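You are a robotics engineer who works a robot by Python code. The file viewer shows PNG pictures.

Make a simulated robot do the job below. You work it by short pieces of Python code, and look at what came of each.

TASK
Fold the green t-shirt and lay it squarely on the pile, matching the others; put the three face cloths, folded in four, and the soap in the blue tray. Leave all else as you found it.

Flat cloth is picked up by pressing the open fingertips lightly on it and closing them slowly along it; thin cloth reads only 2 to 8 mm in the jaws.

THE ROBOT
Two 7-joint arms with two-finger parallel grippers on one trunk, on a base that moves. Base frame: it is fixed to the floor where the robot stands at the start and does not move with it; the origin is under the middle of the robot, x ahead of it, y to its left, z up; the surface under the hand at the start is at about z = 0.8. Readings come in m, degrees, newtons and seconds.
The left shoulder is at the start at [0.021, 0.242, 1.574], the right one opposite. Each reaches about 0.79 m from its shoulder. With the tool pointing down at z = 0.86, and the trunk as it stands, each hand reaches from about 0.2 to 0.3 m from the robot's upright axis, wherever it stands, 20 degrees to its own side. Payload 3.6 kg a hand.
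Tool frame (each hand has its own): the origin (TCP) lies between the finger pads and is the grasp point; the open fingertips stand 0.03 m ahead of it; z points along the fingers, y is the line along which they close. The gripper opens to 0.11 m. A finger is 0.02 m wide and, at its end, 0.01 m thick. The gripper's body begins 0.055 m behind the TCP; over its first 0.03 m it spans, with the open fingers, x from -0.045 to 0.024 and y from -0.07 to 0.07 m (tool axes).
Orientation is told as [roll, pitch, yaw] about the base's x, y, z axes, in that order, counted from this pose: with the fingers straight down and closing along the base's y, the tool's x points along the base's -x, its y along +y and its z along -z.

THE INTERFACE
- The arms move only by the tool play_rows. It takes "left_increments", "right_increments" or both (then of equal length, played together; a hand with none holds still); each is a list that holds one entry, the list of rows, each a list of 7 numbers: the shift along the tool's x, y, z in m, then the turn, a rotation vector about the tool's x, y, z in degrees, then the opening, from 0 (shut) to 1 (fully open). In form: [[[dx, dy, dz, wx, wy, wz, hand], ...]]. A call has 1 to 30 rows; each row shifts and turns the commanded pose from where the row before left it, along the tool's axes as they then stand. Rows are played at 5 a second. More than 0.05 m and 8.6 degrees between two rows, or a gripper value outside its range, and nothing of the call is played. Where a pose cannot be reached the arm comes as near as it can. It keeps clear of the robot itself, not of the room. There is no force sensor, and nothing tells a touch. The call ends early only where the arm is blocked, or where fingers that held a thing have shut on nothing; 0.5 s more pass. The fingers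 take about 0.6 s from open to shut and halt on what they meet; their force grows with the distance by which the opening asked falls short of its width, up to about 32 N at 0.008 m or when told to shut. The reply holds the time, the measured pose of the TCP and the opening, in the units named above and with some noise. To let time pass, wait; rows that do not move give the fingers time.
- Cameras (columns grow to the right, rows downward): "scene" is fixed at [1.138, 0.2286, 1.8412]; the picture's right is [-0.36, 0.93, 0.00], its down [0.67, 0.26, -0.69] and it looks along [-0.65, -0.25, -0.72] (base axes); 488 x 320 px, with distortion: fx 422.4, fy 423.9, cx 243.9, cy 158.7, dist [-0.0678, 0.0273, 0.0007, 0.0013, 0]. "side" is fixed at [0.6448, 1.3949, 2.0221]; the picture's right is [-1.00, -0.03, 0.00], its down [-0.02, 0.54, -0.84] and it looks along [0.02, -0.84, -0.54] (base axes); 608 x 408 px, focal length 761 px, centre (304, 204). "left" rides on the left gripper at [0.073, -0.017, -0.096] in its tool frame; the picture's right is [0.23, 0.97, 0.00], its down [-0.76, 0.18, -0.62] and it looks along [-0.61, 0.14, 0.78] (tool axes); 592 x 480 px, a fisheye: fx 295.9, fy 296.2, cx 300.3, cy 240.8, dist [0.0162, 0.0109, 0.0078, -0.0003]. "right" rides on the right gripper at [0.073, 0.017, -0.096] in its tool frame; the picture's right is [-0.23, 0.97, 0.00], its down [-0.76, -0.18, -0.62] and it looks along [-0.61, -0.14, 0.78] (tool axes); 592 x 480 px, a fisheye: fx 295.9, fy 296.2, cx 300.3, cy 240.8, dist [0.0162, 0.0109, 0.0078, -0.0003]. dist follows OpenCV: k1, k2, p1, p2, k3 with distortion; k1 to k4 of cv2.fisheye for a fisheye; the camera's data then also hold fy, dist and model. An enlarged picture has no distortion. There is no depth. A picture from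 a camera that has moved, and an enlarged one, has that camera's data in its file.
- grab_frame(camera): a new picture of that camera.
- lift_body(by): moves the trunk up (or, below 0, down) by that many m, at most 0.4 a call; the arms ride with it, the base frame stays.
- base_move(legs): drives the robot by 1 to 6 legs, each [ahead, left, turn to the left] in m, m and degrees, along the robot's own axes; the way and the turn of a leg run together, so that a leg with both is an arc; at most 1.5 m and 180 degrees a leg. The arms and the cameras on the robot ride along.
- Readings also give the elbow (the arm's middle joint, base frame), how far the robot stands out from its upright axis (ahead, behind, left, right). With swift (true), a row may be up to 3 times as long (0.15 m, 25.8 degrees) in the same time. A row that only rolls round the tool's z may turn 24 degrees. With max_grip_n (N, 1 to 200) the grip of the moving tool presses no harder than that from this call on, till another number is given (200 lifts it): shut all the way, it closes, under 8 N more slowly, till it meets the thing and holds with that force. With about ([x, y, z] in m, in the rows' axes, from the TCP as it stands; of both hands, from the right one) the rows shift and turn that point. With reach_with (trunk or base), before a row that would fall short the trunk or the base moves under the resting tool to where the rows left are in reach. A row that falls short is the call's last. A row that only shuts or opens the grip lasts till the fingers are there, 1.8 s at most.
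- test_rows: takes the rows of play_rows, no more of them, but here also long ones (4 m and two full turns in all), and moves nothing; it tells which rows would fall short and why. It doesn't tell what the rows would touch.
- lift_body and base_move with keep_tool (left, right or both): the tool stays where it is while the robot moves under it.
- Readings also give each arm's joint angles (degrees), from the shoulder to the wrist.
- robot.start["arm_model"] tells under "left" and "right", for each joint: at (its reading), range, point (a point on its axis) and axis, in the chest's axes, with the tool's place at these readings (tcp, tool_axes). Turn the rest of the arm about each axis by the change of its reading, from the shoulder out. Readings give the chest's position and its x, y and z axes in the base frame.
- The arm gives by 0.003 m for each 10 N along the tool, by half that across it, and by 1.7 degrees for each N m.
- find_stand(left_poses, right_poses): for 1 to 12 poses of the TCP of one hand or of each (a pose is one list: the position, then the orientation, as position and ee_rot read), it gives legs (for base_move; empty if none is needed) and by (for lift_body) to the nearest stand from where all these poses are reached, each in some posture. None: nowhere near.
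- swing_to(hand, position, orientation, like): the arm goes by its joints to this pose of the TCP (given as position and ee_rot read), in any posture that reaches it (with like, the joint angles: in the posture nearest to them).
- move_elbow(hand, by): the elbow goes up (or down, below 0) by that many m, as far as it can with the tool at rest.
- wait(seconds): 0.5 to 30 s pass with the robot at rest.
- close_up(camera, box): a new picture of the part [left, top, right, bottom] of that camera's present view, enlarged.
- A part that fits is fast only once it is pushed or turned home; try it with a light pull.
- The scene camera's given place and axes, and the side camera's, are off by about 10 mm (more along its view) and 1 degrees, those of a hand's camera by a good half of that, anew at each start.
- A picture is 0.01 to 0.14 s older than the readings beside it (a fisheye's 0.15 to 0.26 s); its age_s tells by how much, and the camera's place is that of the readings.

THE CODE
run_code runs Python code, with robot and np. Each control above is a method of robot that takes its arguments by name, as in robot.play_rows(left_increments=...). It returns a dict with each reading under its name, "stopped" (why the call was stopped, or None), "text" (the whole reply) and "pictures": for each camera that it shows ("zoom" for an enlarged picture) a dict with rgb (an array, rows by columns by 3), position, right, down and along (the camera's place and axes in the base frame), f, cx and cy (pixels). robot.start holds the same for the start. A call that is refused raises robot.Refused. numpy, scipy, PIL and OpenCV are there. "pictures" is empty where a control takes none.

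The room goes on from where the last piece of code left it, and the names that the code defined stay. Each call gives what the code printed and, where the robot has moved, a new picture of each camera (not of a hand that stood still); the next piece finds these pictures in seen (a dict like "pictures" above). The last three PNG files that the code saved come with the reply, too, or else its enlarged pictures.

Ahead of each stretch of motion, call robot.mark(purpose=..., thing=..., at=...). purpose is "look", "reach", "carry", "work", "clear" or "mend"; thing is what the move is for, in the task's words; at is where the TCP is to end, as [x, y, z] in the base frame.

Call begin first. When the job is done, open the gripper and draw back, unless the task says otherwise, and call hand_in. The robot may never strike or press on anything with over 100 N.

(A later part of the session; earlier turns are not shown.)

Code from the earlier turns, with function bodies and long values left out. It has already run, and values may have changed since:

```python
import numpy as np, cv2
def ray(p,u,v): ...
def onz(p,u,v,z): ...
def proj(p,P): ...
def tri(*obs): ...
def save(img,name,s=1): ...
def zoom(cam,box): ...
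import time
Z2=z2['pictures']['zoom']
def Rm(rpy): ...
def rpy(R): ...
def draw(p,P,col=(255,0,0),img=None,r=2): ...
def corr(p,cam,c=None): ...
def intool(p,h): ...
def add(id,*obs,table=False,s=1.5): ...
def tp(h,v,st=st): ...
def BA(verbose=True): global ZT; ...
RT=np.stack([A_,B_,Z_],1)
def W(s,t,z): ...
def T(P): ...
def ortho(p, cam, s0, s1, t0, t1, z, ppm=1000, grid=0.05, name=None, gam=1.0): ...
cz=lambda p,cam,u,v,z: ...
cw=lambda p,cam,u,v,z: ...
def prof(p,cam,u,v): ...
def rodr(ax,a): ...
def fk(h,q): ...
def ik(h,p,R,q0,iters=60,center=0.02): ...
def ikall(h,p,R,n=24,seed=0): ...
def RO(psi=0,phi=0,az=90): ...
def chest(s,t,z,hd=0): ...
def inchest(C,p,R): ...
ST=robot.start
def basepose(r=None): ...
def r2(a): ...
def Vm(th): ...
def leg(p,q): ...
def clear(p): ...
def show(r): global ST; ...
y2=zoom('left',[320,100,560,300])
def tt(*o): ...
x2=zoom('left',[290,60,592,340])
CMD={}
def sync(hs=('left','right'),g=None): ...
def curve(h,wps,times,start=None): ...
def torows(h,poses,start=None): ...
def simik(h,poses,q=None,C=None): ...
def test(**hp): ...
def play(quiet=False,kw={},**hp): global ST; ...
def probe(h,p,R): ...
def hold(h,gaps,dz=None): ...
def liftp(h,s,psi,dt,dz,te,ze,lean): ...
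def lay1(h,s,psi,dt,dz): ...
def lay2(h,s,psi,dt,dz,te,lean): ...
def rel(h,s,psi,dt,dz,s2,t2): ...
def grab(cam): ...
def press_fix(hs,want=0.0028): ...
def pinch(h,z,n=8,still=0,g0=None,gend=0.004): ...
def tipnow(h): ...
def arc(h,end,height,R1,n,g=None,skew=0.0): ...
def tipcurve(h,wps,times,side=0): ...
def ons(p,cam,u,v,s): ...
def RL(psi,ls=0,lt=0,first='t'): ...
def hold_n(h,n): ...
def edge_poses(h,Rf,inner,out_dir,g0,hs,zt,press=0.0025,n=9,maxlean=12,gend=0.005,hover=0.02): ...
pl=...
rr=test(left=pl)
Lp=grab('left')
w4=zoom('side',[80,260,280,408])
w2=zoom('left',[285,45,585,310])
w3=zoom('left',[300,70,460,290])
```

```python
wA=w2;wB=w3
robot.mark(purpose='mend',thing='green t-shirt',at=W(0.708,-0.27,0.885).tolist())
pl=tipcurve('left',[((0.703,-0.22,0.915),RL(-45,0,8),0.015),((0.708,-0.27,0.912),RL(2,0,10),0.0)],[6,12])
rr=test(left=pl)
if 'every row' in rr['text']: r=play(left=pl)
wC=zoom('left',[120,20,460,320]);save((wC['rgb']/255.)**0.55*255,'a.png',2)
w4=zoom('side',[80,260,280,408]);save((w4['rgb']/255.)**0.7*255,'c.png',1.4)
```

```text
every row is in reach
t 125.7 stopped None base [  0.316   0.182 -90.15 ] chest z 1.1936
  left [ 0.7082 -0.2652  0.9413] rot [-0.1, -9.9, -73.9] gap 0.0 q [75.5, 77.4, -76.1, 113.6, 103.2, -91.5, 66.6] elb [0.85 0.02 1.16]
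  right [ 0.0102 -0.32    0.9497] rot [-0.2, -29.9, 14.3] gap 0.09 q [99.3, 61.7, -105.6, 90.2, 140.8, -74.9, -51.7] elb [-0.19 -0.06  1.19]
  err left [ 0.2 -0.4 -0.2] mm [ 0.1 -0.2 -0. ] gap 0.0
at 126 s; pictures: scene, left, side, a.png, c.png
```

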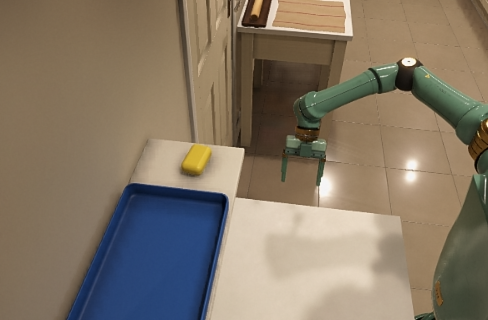

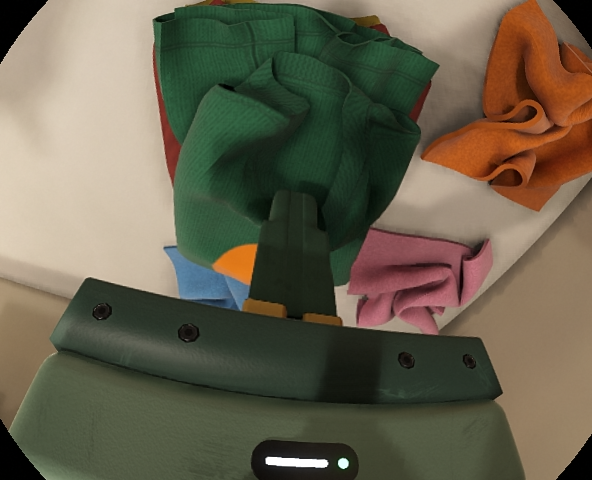

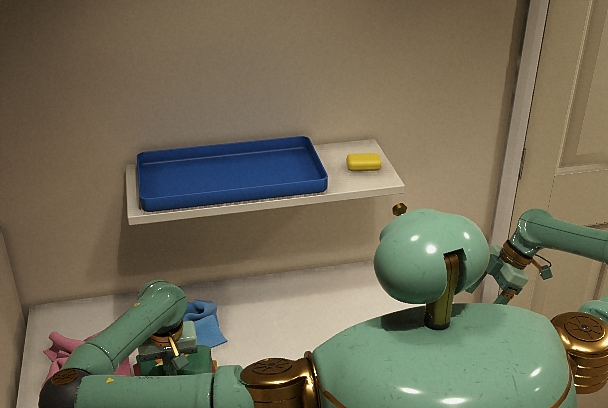

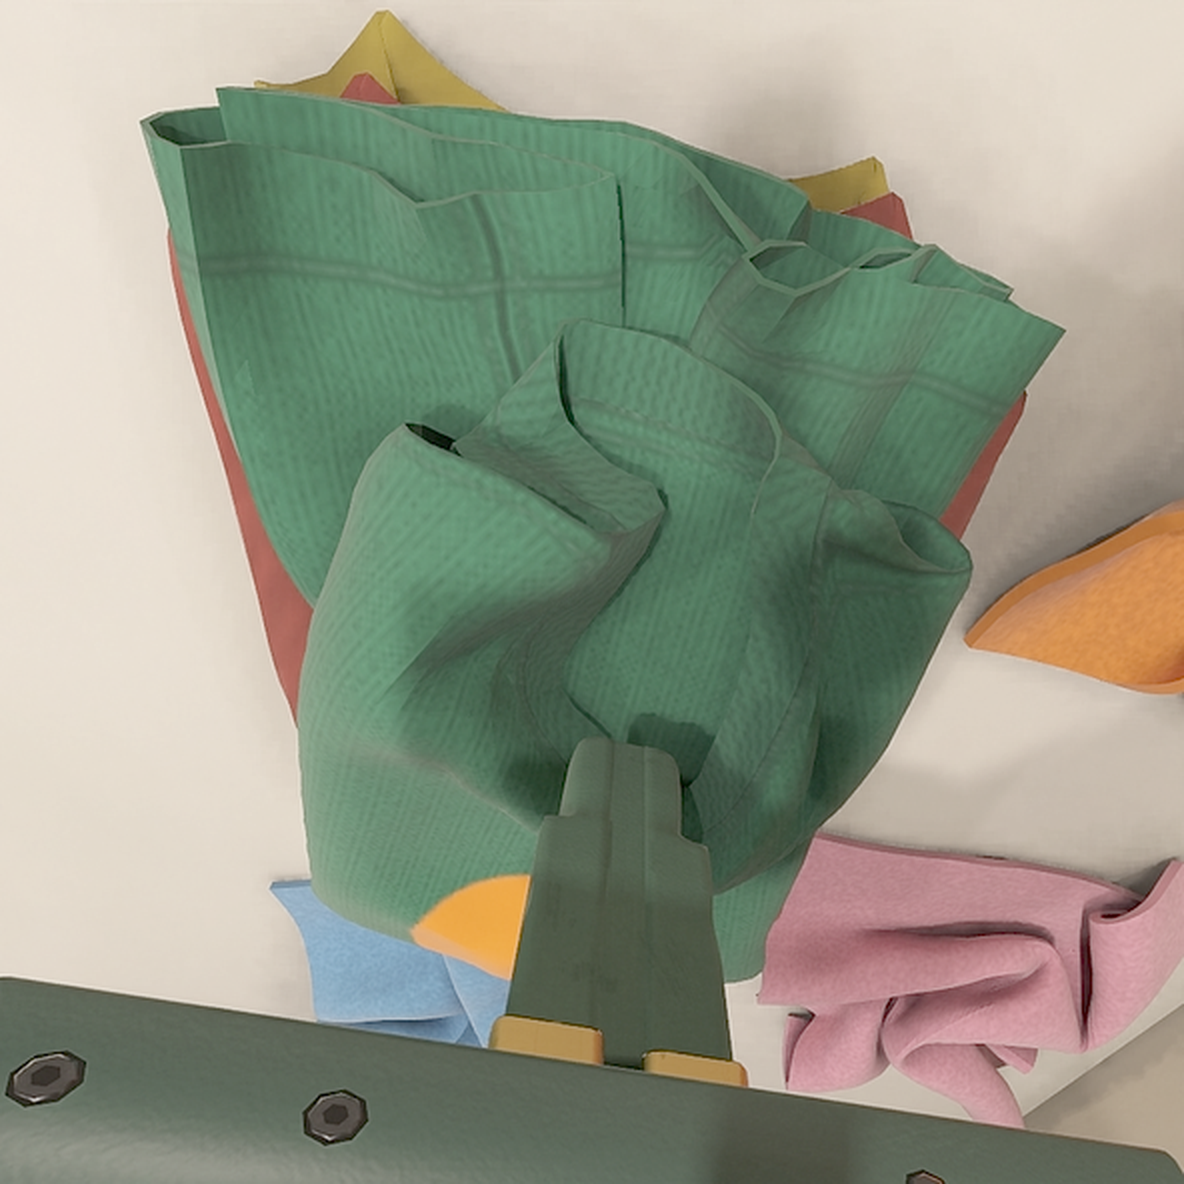

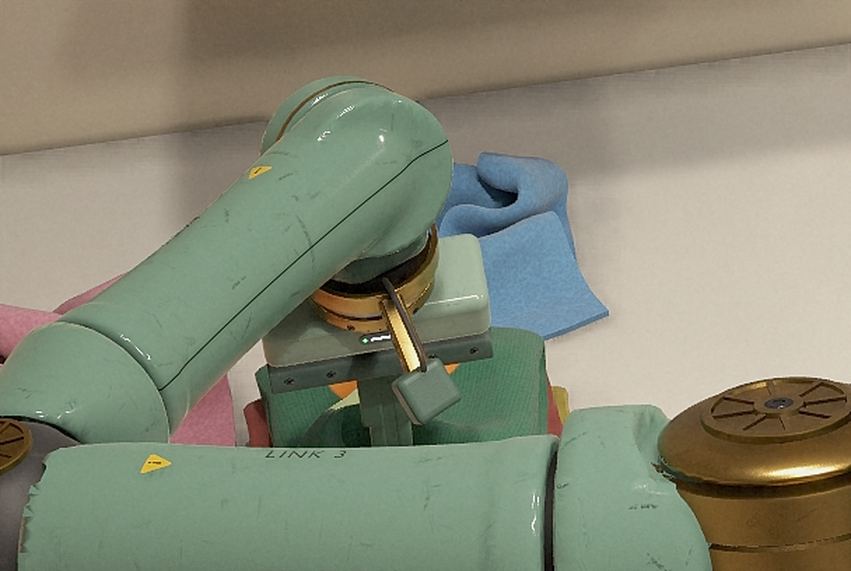

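```python
for n,(a,b) in dict(shP=((887,318),(970,568)),shM=((474,1022),(408,425)),tipM=((395,792),(560,335)),kink=((625,728),(665,508)),hemP=((540,73),(1065,330)),hemM=((190,1115),(143,120)),seamM=((268,724),(615,172)),tipP=((675,658),(757,500)),neckM=((855,880),(567,692)),shP2=((742,557),(823,535)),olive=((112,820),(383,10)),oliveP=((275,273),(877,157)),redP=((318,312),(893,193))).items():
    print(n,*tt(('left',wB,a[0]/2,a[1]/2),('left',wC,b[0]/2,b[1]/2)))
```

```text
shP [ 0.7631 -0.2233  0.889 ] [0.0013, 0.0013]
shM [ 0.6574 -0.2311  0.875 ] [0.0002, 0.0002]
tipM [ 0.6795 -0.2159  0.8474] [0.0007, 0.0007]
kink [ 0.7071 -0.2345  0.868 ] [0.0006, 0.0006]
hemP [ 0.7724 -0.1912  0.8545] [0.0023, 0.0023]
hemM [ 0.605  -0.2039  0.8492] [0.0015, 0.0015]
seamM [ 0.685  -0.1914  0.8454] [0.0007, 0.0007]
tipP [ 0.7225 -0.2252  0.8821] [0.0014, 0.0014]
neckM [ 0.6957 -0.2762  0.8764] [0.0016, 0.0016]
shP2 [ 0.7363 -0.2269  0.8826] [0.0007, 0.0007]
olive [ 0.6295 -0.1836  0.7906] [0.0, 0.0]
oliveP [ 0.7381 -0.1794  0.8018] [0.0026, 0.0026]
redP [ 0.7386 -0.1827  0.8253] [0.002, 0.002]
at 126 s; pictures: none, as the robot has not moved
```

```python
pl=tipcurve('left',[((0.711,-0.264,0.856),RL(2,0,6),0.0),((0.706,-0.252,0.853),RL(2,0,4),0.045),((0.698,-0.222,0.851),RL(2,0,2),0.082),((0.697,-0.203,0.850),RL(2,0,2),0.09),((0.697,-0.198,0.862),None,0.074),((0.697,-0.22,0.925),RL(2,0,8),0.07)],[4,9,15,18,20,25])
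rr=test(left=pl)
if 'every row' in rr['text']: r=play(left=pl)
wD=zoom('left',[120,40,460,320]);save((wD['rgb']/255.)**0.55*255,'a.png',2)
w4=zoom('side',[80,260,280,408]);save((w4['rgb']/255.)**0.7*255,'c.png',1.4)
```

```text
every row is in reach
t 131.1 stopped None base [  0.316   0.182 -90.15 ] chest z 1.1936
  left [ 0.6972 -0.2167  0.9545] rot [0.2, -8.0, -73.7] gap 0.0701 q [73.7, 83.3, -73.8, 124.3, 106.0, -94.9, 72.8] elb [0.86 0.05 1.17]
  right [ 0.0102 -0.32    0.9496] rot [-0.2, -29.9, 14.3] gap 0.09 q [99.3, 61.7, -105.6, 90.2, 140.8, -74.9, -51.7] elb [-0.19 -0.06  1.19]
  err left [ 0.2 -0.9 -0.2] mm [ 0.  -0.5  0.2] gap 0.0701
at 131 s; pictures: scene, left, side, a.png, c.png
```

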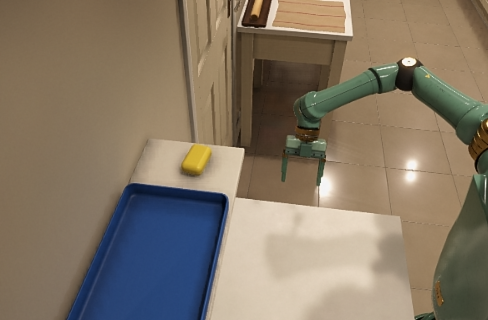

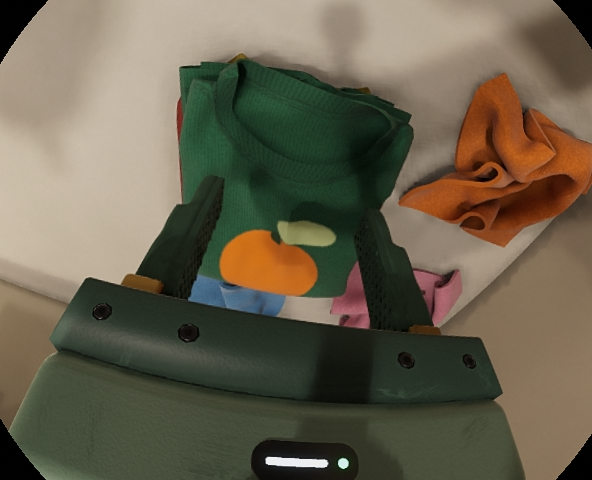

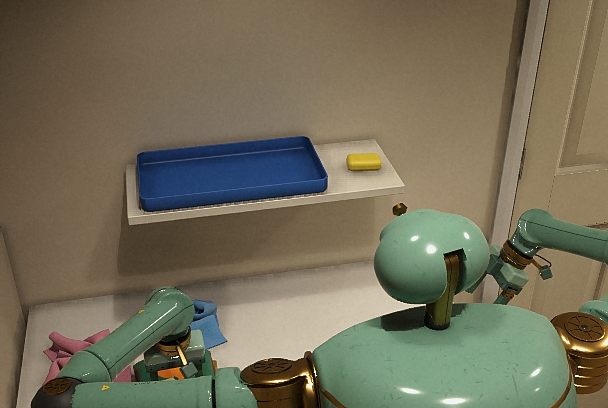

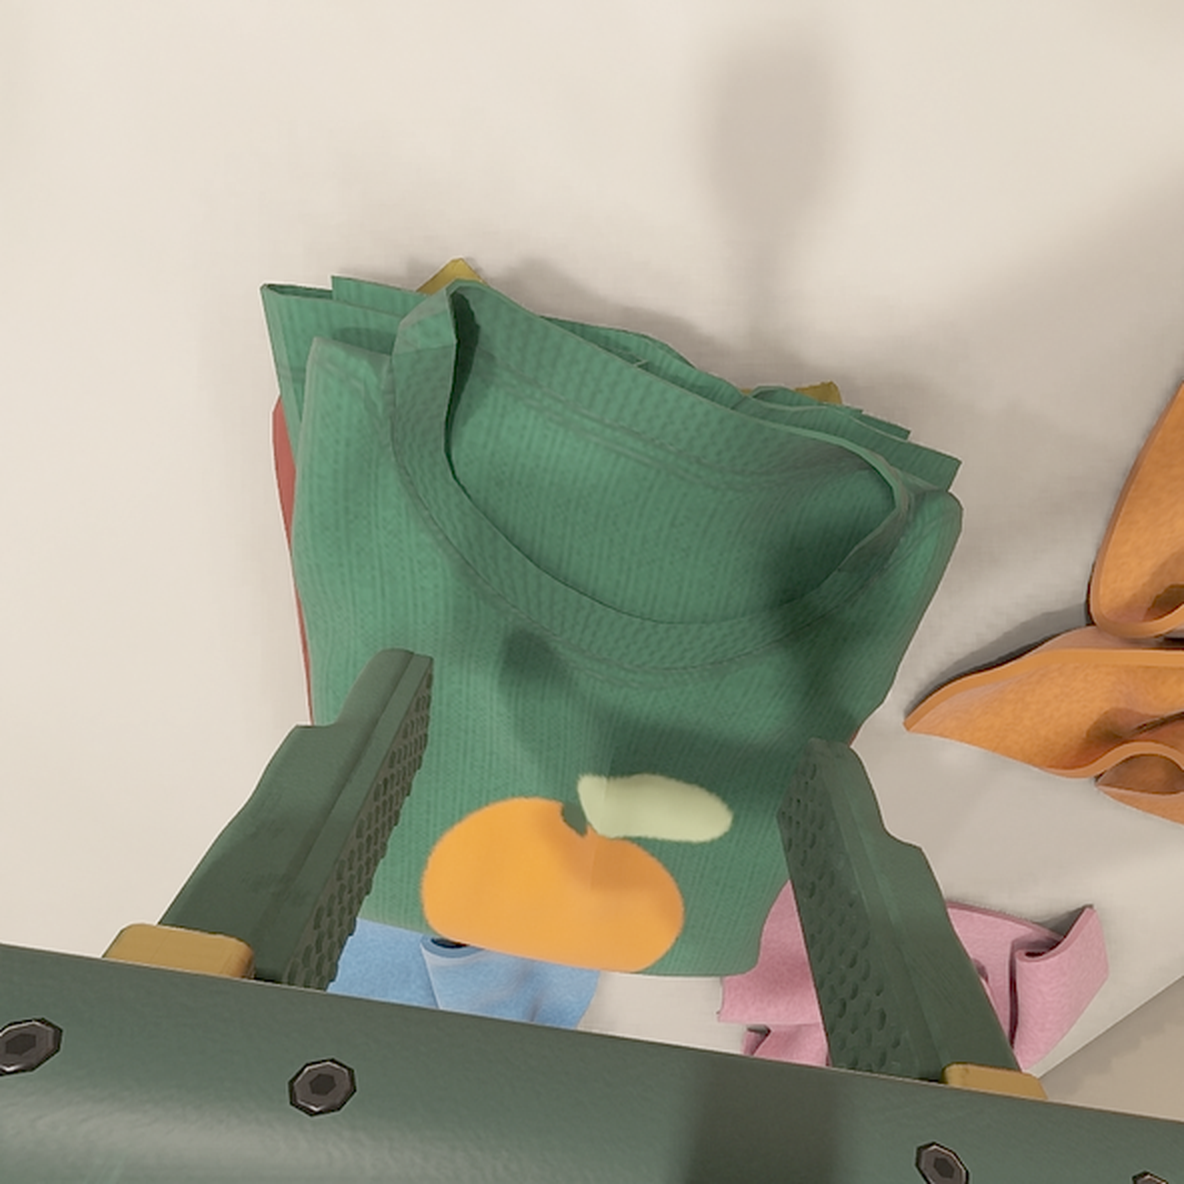

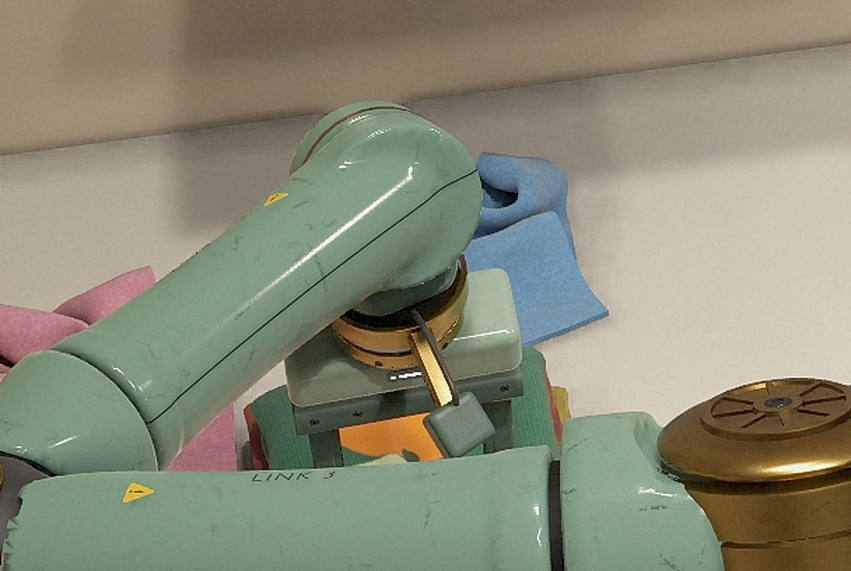

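```python
ortho(wD,'left',0.56,0.85,-0.46,-0.14,0.857,ppm=2500,grid=0.02,name='b.png',gam=0.6)
for z in (0.85,0.86): print([cz(w4,'side',u/1.4,v/1.4,z).round(3) for u,v in [(540,350),(255,397)]])
```

```text
[array([ 0.621, -0.382,  0.85 ]), array([ 0.783, -0.378,  0.85 ])]
[array([ 0.622, -0.371,  0.86 ]), array([ 0.782, -0.368,  0.86 ])]
at 131 s; pictures: b.png
```

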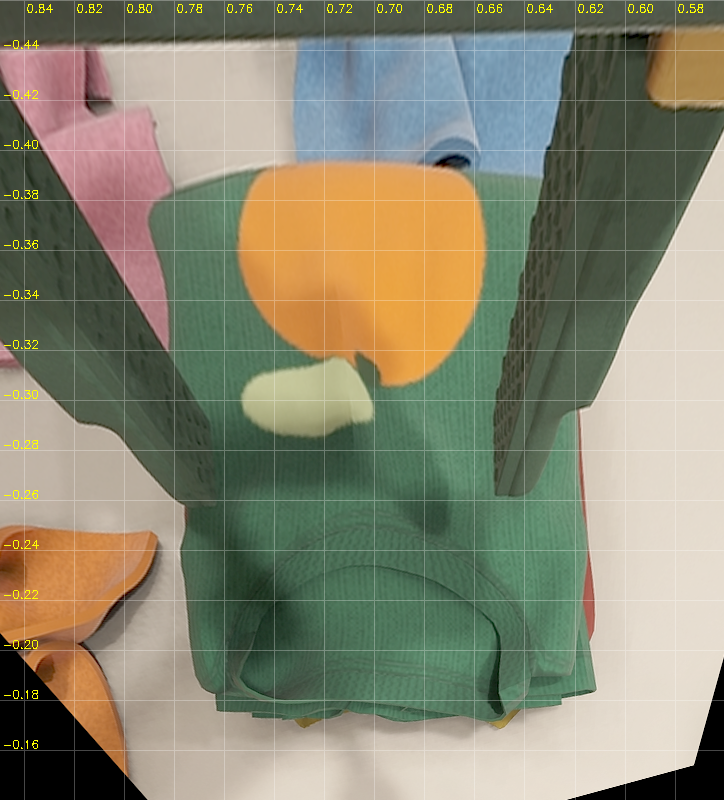

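```python
wE=zoom('left',[390,55,592,260]);save((wE['rgb']/255.)**0.6*255,'a.png',1.8)
print('C',tt(('left',y2,310,217),('left',x2,462,145),('left',seen['left'],503,72)))
print('A',tt(('left',y2,224,322),('left',x2,291,316),('left',seen['left'],399,202)))
ortho(wE,'left',0.76,1.02,-0.32,-0.06,0.812,ppm=3000,grid=0.02,name='b.png',gam=0.6);
```

```text
C (array([ 0.8476, -0.1172,  0.804 ]), [0.0013, 0.0012, 0.0013])
A (array([ 0.8158, -0.2737,  0.8082]), [0.002, 0.0012, 0.0008])
at 131 s; pictures: a.png, b.png
```

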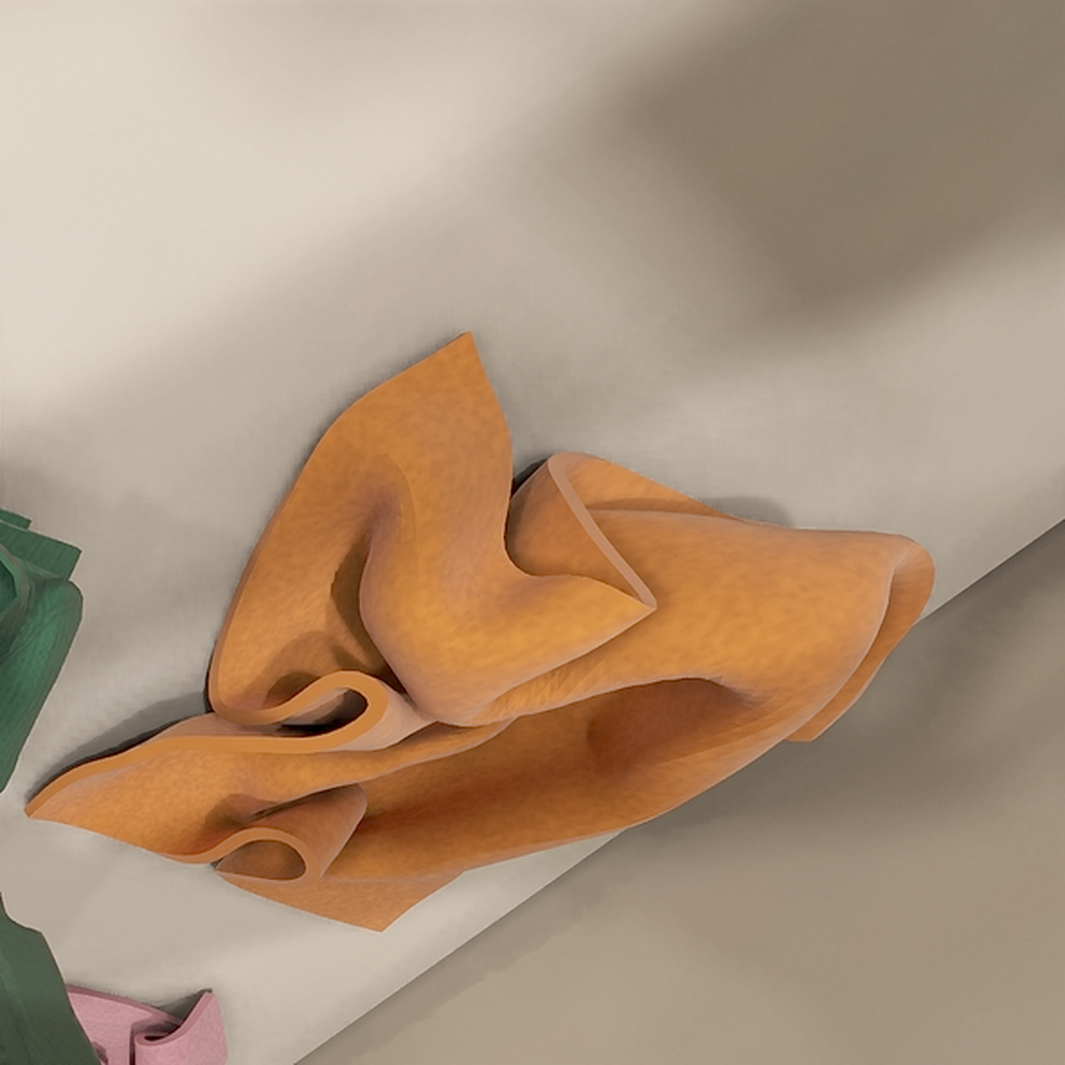

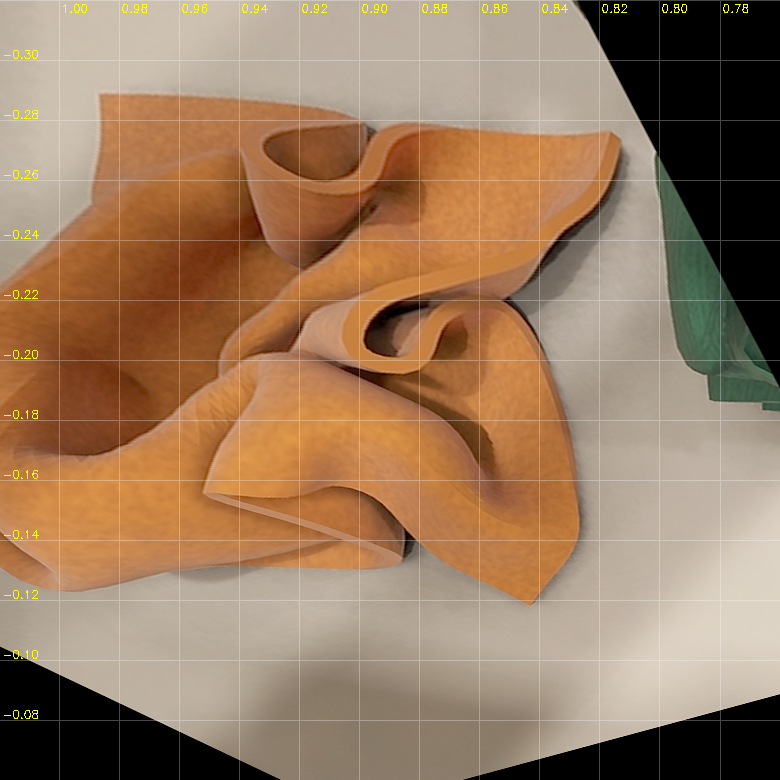

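```python
def dirv(a): return np.array([np.cos(np.radians(a)),np.sin(np.radians(a))])
Cc=np.array([0.8476,-0.1172]);ang=105
robot.mark(purpose='reach',thing='orange face cloth',at=W(*(Cc-0.014*dirv(ang)),0.835).tolist())
dn,cl=edge_poses('left',RO(ang-180),Cc-0.036*dirv(ang),dirv(ang),0.044,0.0035,0.8035,hover=0.03,maxlean=14,gend=0.007)
p0=dn[0];pre=curve('left',[((0.79,-0.16,0.94),RL(-45,0,6),0.05),(T(p0[0])+[0,0,0.025],p0[1],0.044)],[6,12])
rr=test(left=pre+dn+cl);simik('left',pre)
if 'every row' in rr['text']: r=play(left=pre)
wF=zoom('left',[170,60,450,300]);save((wF['rgb']/255.)**0.6*255,'a.png',1.6)
ortho(wF,'left',0.79,0.93,-0.22,-0.08,0.806,ppm=5000,grid=0.01,name='b.png',gam=0.6);
```

```text
every row is in reach
    left 2 [ 0.734 -0.193  0.95 ] [ 71.  91. -73. 124. 107. -89.  39.] err 0.000 0.0 elb [0.87 0.08 1.19] wr [ 0.74 -0.17  1.14]
    left 5 [ 0.79 -0.16  0.94] [ 68. 100. -76. 121. 107. -81.   1.] err 0.000 0.0 elb [0.87 0.13 1.21] wr [ 0.79 -0.14  1.13]
    left 8 [ 0.83  -0.139  0.905] [ 65. 102. -81. 115. 104. -72. -24.] err 0.000 0.0 elb [0.87 0.14 1.22] wr [ 0.83 -0.12  1.09]
    left 11 [ 0.851 -0.129  0.875] [ 62. 101. -84. 111. 101. -66. -45.] err 0.000 0.0 elb [0.87 0.13 1.21] wr [ 0.85 -0.12  1.06]
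t 134.0 stopped None base [  0.316   0.182 -90.15 ] chest z 1.1935
  left [ 0.8511 -0.1293  0.8744] rot [4.2, 0.2, -150.9] gap 0.0439 q [69.3, 101.4, -90.7, 111.1, 100.4, -67.4, -43.9] elb [0.87 0.14 1.21]
  right [ 0.0102 -0.32    0.9497] rot [-0.2, -29.9, 14.3] gap 0.09 q [99.4, 61.7, -105.6, 90.2, 140.8, -74.9, -51.7] elb [-0.19 -0.06  1.19]
  err left [ 0.4 -0.5 -0.8] mm [-0.3 -0.3 -0.1] gap 0.0439
at 134 s; pictures: scene, left, side, a.png, b.png
```

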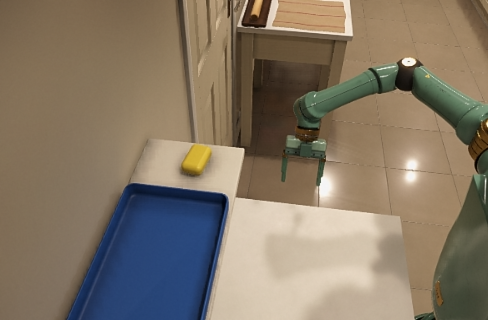

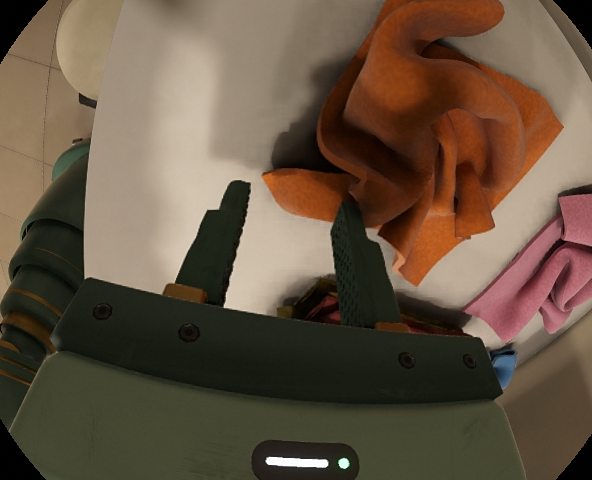

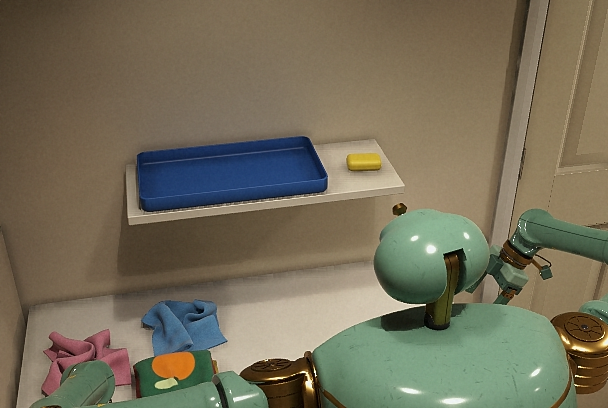

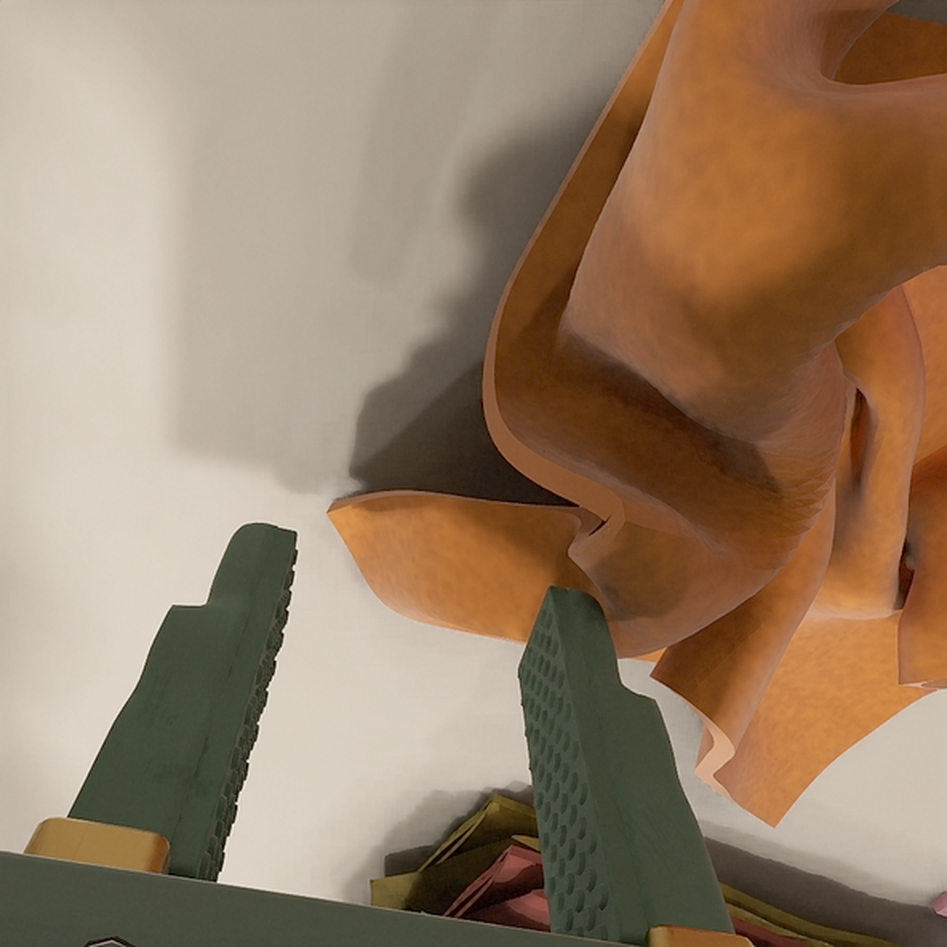

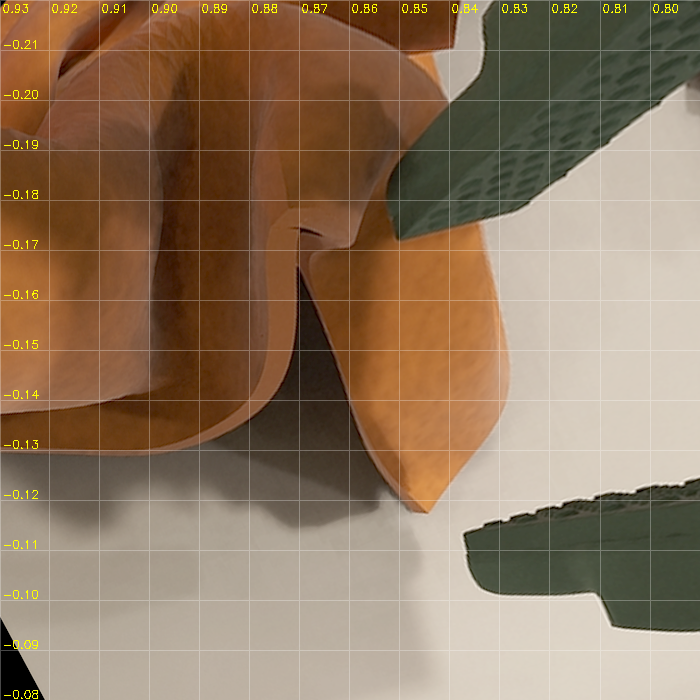

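```python
Cc=np.array([0.845,-0.118])
dn,cl=edge_poses('left',RO(ang-180),Cc-0.035*dirv(ang),dirv(ang),0.044,0.0035,0.8035,hover=0.03,maxlean=14,gend=0.007,n=8)
r=play(left=dn,quiet=True)
e=ST['left_position'][2]-CMD['left'][0][2];print(e)
if 0.0008<e<0.0055: r=play(left=cl)
wF=zoom('left',[200,90,420,290]);save((wF['rgb']/255.)**0.6*255,'a.png',1.4)
```

```text
err left [ 0.2 -0.4  3.8] mm [-0.8 -0.4  0. ] gap 0.0444
0.003818032020921347
t 141.6 stopped None base [  0.316   0.182 -90.15 ] chest z 1.1935
  left [ 0.8512 -0.1412  0.8358] rot [13.7, 0.2, -150.6] gap 0.0072 q [65.3, 99.3, -96.0, 110.6, 81.8, -47.6, -40.2] elb [0.87 0.13 1.2 ]
  right [ 0.0096 -0.3193  0.9498] rot [-0.2, -29.9, 14.3] gap 0.09 q [99.4, 61.7, -105.6, 90.2, 140.8, -74.9, -51.7] elb [-0.19 -0.06  1.19]
  err left [-0.2  0.6  3.9] mm [-0.1 -0.2  0.2] gap 0.0072
at 142 s; pictures: scene, left, side, a.png
```

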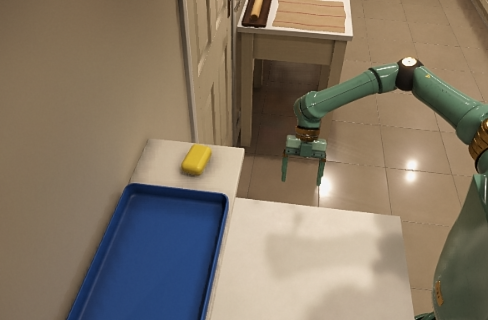

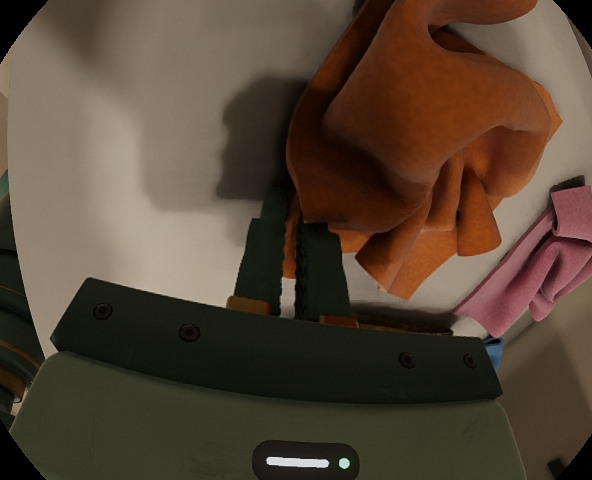

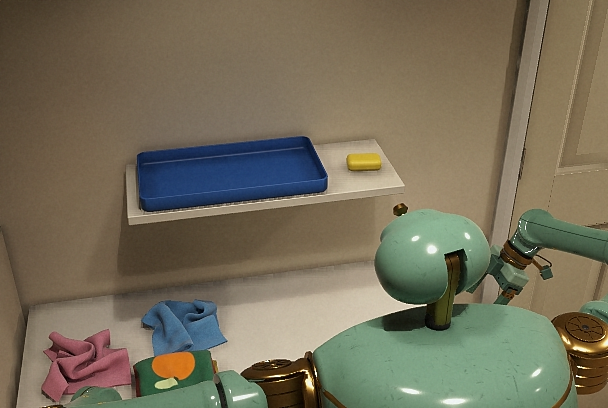

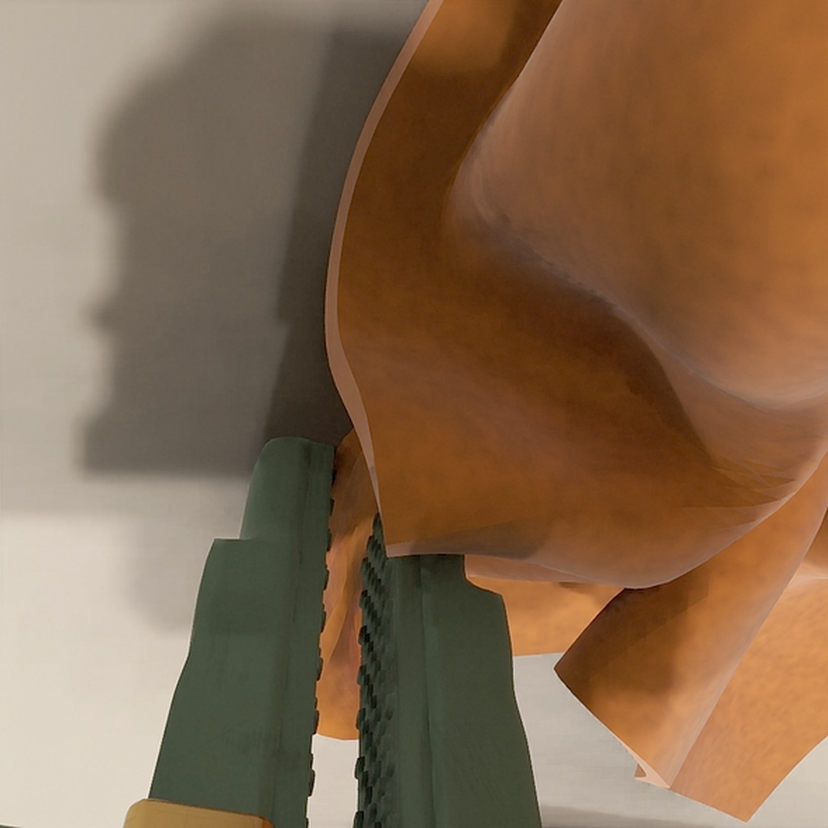

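```python
robot.mark(purpose='carry',thing='orange face cloth',at=W(0.44,-0.25,1.26).tolist())
pl=tipcurve('left',[((0.865,-0.175,0.93),RL(-78,0,14),None),((0.88,-0.22,1.10),RL(-84,0,25),None),((0.83,-0.26,1.255),RL(-90,0,42),None),((0.64,-0.28,1.275),RL(-90,0,45),None),((0.44,-0.28,1.23),RL(-90,0,40),None)],[5,10,16,22,30])
pr=hold_n('right',14)+curve('right',[((0.14,-0.28,0.98),RL(90,-70,0),0.06)],[16])
rr=test(left=pl,right=pr);simik('left',pl);simik('right',pr[-16:]);
```

```text
every row is in reach
    left 2 [ 0.858 -0.154  0.893] [ 66. 104. -86. 111.  97. -56. -50.] err 0.000 0.0 elb [0.87 0.14 1.22] wr [ 0.85 -0.11  1.08]
    left 5 [ 0.868 -0.174  0.99 ] [ 70. 107. -73. 111. 113. -73. -54.] err 0.000 0.0 elb [0.86 0.16 1.23] wr [ 0.87 -0.12  1.17]
    left 8 [ 0.879 -0.2    1.096] [ 74. 106. -58. 106. 124. -88. -54.] err 0.000 0.0 elb [0.86 0.16 1.23] wr [ 0.88 -0.13  1.27]
    left 11 [ 0.873 -0.22   1.19 ] [  77.  101.  -42.  102.  129. -102.  -50.] err 0.000 0.0 elb [0.87 0.14 1.23] wr [ 0.87 -0.12  1.35]
    left 14 [ 0.843 -0.236  1.267] [  79.   91.  -26.  101.  130. -116.  -39.] err 0.000 0.0 elb [0.87 0.09 1.21] wr [ 0.84 -0.12  1.41]
    left 17 [ 0.782 -0.249  1.287] [  86.   82.  -27.  109.  130. -124.  -24.] err 0.000 0.0 elb [0.86 0.05 1.21] wr [ 0.78 -0.12  1.43]
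    left 20 [ 0.672 -0.258  1.296] [ 104.   71.  -44.  119.  132. -131.    1.] err 0.000 0.0 elb [ 0.84 -0.01  1.23] wr [ 0.67 -0.12  1.43]
    left 23 [ 0.577 -0.259  1.29 ] [ 120.   59.  -62.  124.  132. -129.   18.] err 0.000 0.0 elb [ 0.81 -0.06  1.27] wr [ 0.58 -0.13  1.43]
    left 26 [ 0.484 -0.26   1.267] [ 128.   45.  -76.  124.  128. -123.   31.] err 0.000 0.0 elb [ 0.76 -0.1   1.32] wr [ 0.48 -0.13  1.41]
    left 29 [ 0.44  -0.261  1.253] [ 131.   38.  -82.  122.  127. -118.   34.] err 0.000 0.0 elb [ 0.72 -0.11  1.34] wr [ 0.44 -0.14  1.4 ]
    right 2 [ 0.022 -0.316  0.953] [ 88.  63. -93.  89. 144. -77. -54.] err 0.000 0.0 elb [-0.19 -0.05  1.16] wr [-0.09 -0.32  1.1 ]
    right 5 [ 0.051 -0.307  0.959] [ 79.  63. -82.  92. 146. -75. -54.] err 0.000 0.0 elb [-0.19 -0.04  1.14] wr [-0.08 -0.31  1.09]
    right 8 [ 0.087 -0.296  0.968] [ 70.  62. -73.  96. 147. -72. -54.] err 0.000 0.0 elb [-0.19 -0.04  1.12] wr [-0.06 -0.3   1.08]
    right 11 [ 0.12  -0.286  0.975] [ 61.  60. -63.  99. 147. -69. -55.] err 0.000 0.0 elb [-0.19 -0.04  1.09] wr [-0.04 -0.29  1.07]
    right 14 [ 0.139 -0.28   0.98 ] [ 51.  57. -53. 100. 148. -69. -56.] err 0.000 0.0 elb [-0.18 -0.03  1.06] wr [-0.04 -0.28  1.05]
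    right 15 [ 0.14 -0.28  0.98] [ 48.  56. -49.  99. 149. -70. -57.] err 0.000 0.0 elb [-0.17 -0.02  1.05] wr [-0.04 -0.28  1.04]
at 142 s; pictures: scene, side
```

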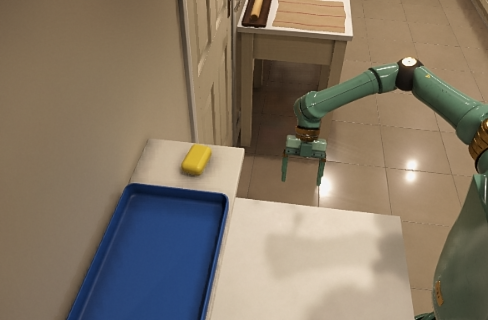

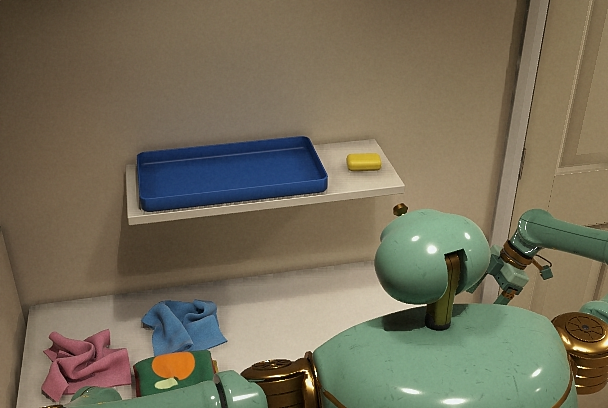

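```python
pl=tipcurve('left',[((0.865,-0.175,0.93),RL(-78,0,14),None),((0.88,-0.22,1.10),RL(-84,0,25),None),((0.865,-0.26,1.26),RL(-90,0,42),None)],[5,10,17])
r=play(left=pl)
wF=zoom('left',[120,0,440,280]);save((wF['rgb']/255.)**0.6*255,'a.png',1.4)
w4=zoom('side',[0,130,260,408]);save((w4['rgb']/255.)**0.7*255,'c.png',1.6)
```

```text
t 145.5 stopped None base [  0.316   0.182 -90.15 ] chest z 1.1935
  left [ 0.8632 -0.2403  1.2827] rot [41.9, 0.4, -165.8] gap 0.0065 q [86.9, 89.3, -31.3, 96.3, 129.0, -117.5, -43.7] elb [0.87 0.08 1.21]
  right [ 0.0101 -0.32    0.9497] rot [-0.2, -29.9, 14.3] gap 0.09 q [99.4, 61.7, -105.6, 90.2, 140.8, -74.9, -51.7] elb [-0.19 -0.06  1.19]
  err left [-1.8 -0.4  0.4] mm [ 0.1 -0.4  0.1] gap 0.0065
at 146 s; pictures: scene, left, side, a.png, c.png
```

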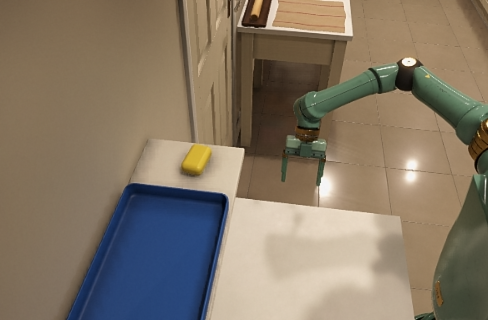

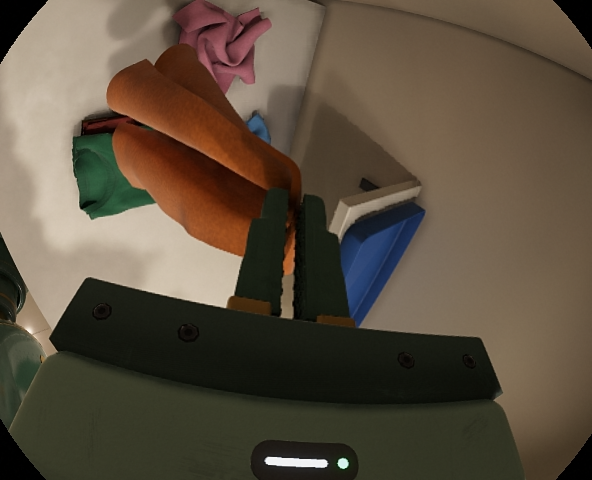

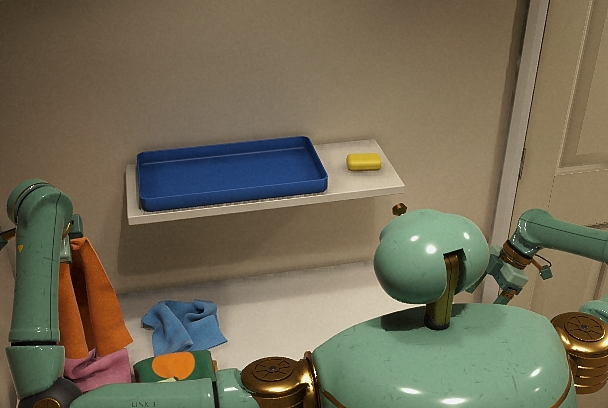

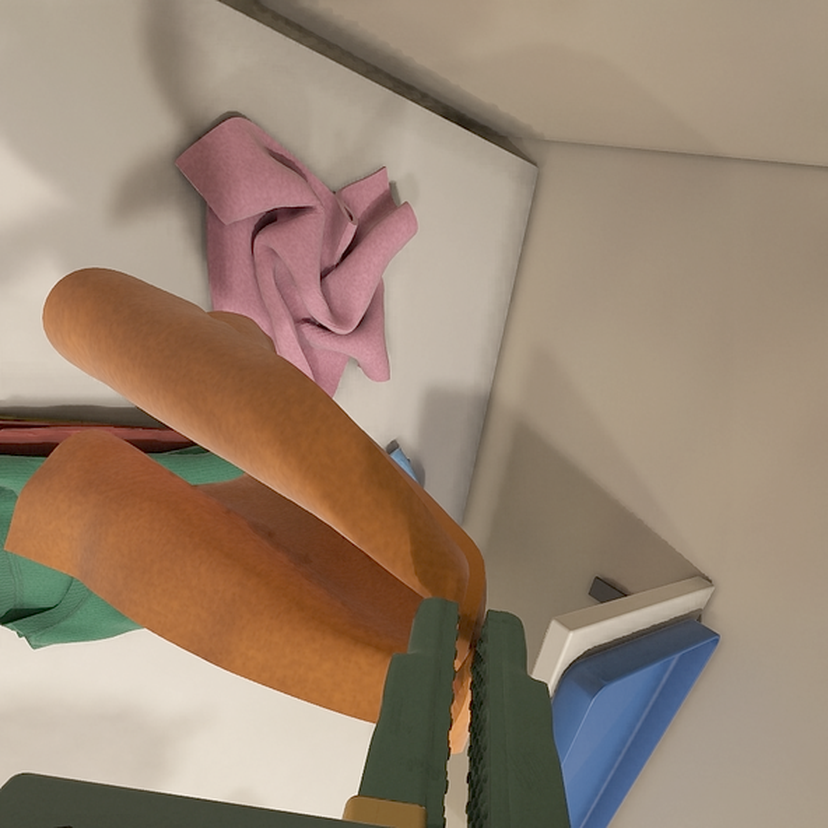

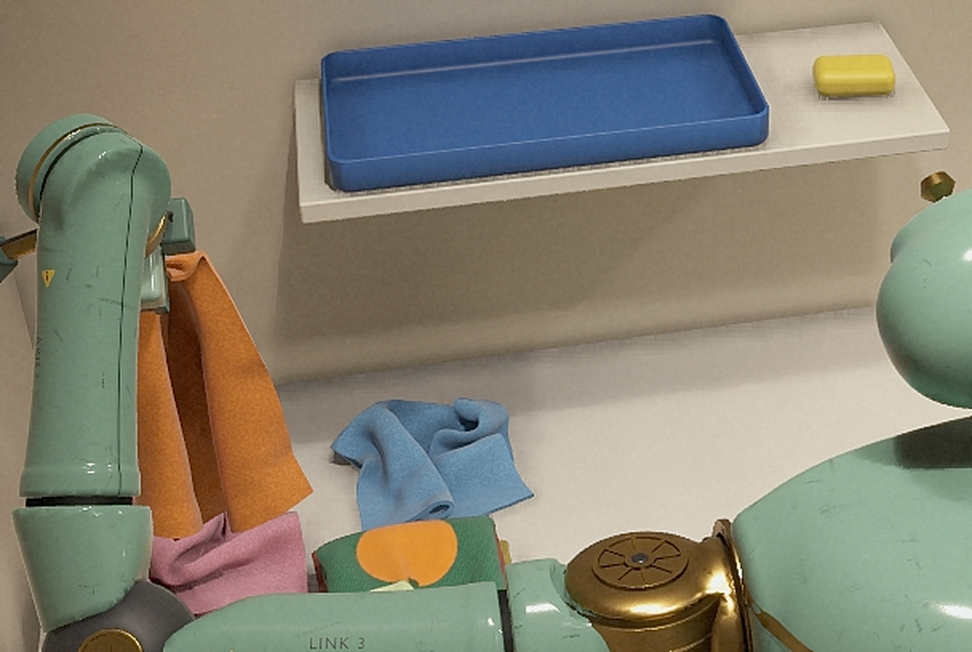

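```python
def ont(p,cam,u,v,t):
    o,d=ray(corr(p,cam),u,v);o=T(o);d=RT.T@d;return o+d*(t-o[1])/d[1]
print([ont(w4,'side',u/1.6,v/1.6,-0.27).round(3) for u,v in [(313,490),(235,537),(190,538),(200,252)]])
pl=tipcurve('left',[((0.66,-0.28,1.265),RL(-90,0,44),None),((0.44,-0.28,1.215),RL(-90,0,36),None)],[8,18])
pr=curve('right',[((0.14,-0.28,0.98),RL(90,-70,0),0.06)],[18])
rr=test(left=pl,right=pr)
if 'every row' in rr['text']: r=play(left=pl,right=pr)
time.sleep(1.5)
w1=zoom('scene',[200,120,420,320]);w3=zoom('right',[150,0,470,300])
```

```text
[array([ 0.772, -0.27 ,  1.015]), array([ 0.84 , -0.27 ,  0.976]), array([ 0.876, -0.27 ,  0.982]), array([ 0.826, -0.27 ,  1.263])]
every row is in reach
t 153.4 stopped None base [  0.316   0.182 -90.15 ] chest z 1.1931
  left [ 0.4383 -0.2621  1.2384] rot [36.1, 0.3, -165.9] gap 0.0062 q [119.2, 34.9, -70.9, 120.7, 133.7, -133.7, 42.4] elb [ 0.71 -0.14  1.3 ]
  right [ 0.1396 -0.2795  0.9793] rot [-1.0, -69.9, 14.9] gap 0.06 q [68.3, 61.7, -77.5, 100.0, 162.7, -58.9, -72.8] elb [-0.19 -0.04  1.11]
  err left [-1.7  0.3 -0.9] mm [-0.1 -0.3 -0.1] gap 0.0062
  err right [-0.4  0.5 -0.7] mm [-0.3  0.1 -0.2] gap 0.06
at 155 s; pictures: scene, right, left, side, 215_zoom.png, 216_zoom.png
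```

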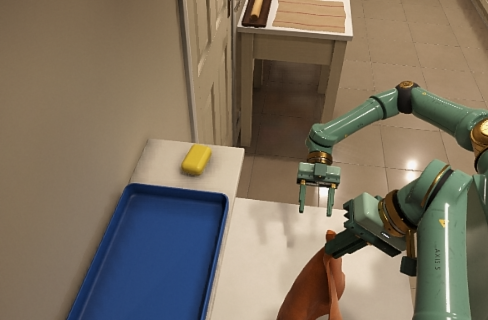

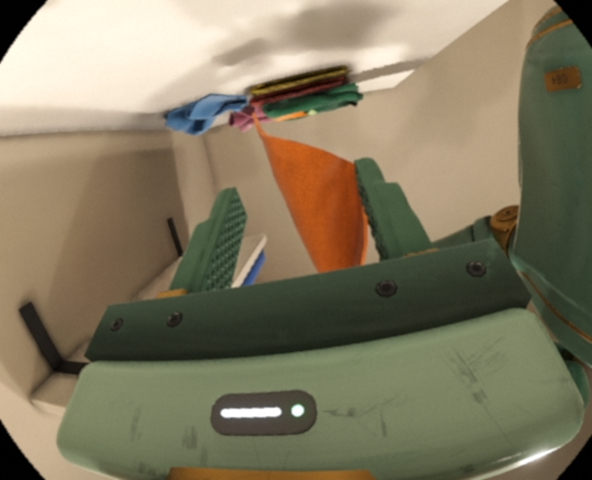

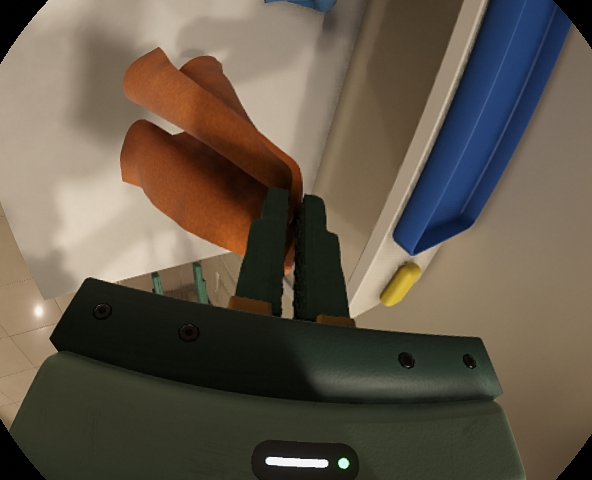

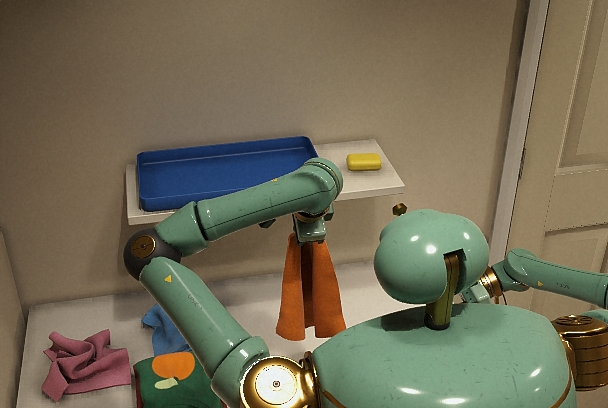

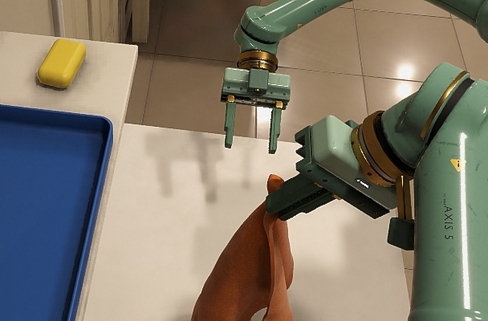

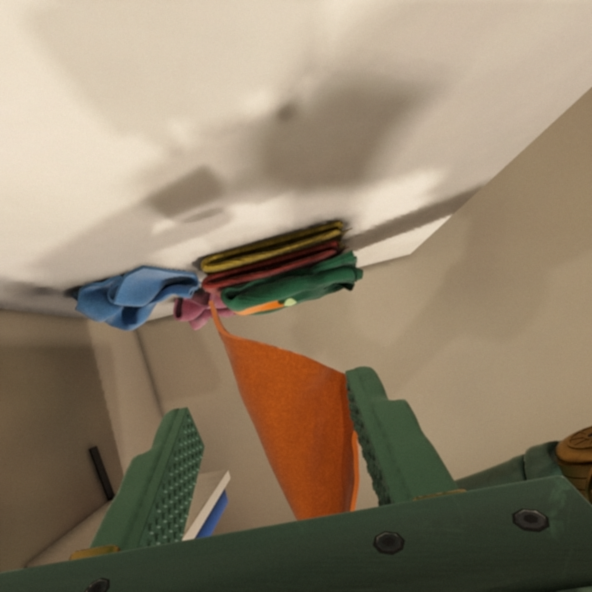

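```python
u1=zoom('side',[255,220,375,350]);u2=zoom('left',[100,30,310,280]);u3=zoom('right',[235,95,405,285])
save((u1['rgb']/255.)**0.7*255,'a.png',1.6);save((u2['rgb']/255.)**0.6*255,'b.png',1.6);save((u3['rgb']/255.)**0.8*255,'c.png',1.6)
```

```text
at 158 s; pictures: a.png, b.png, c.png
```

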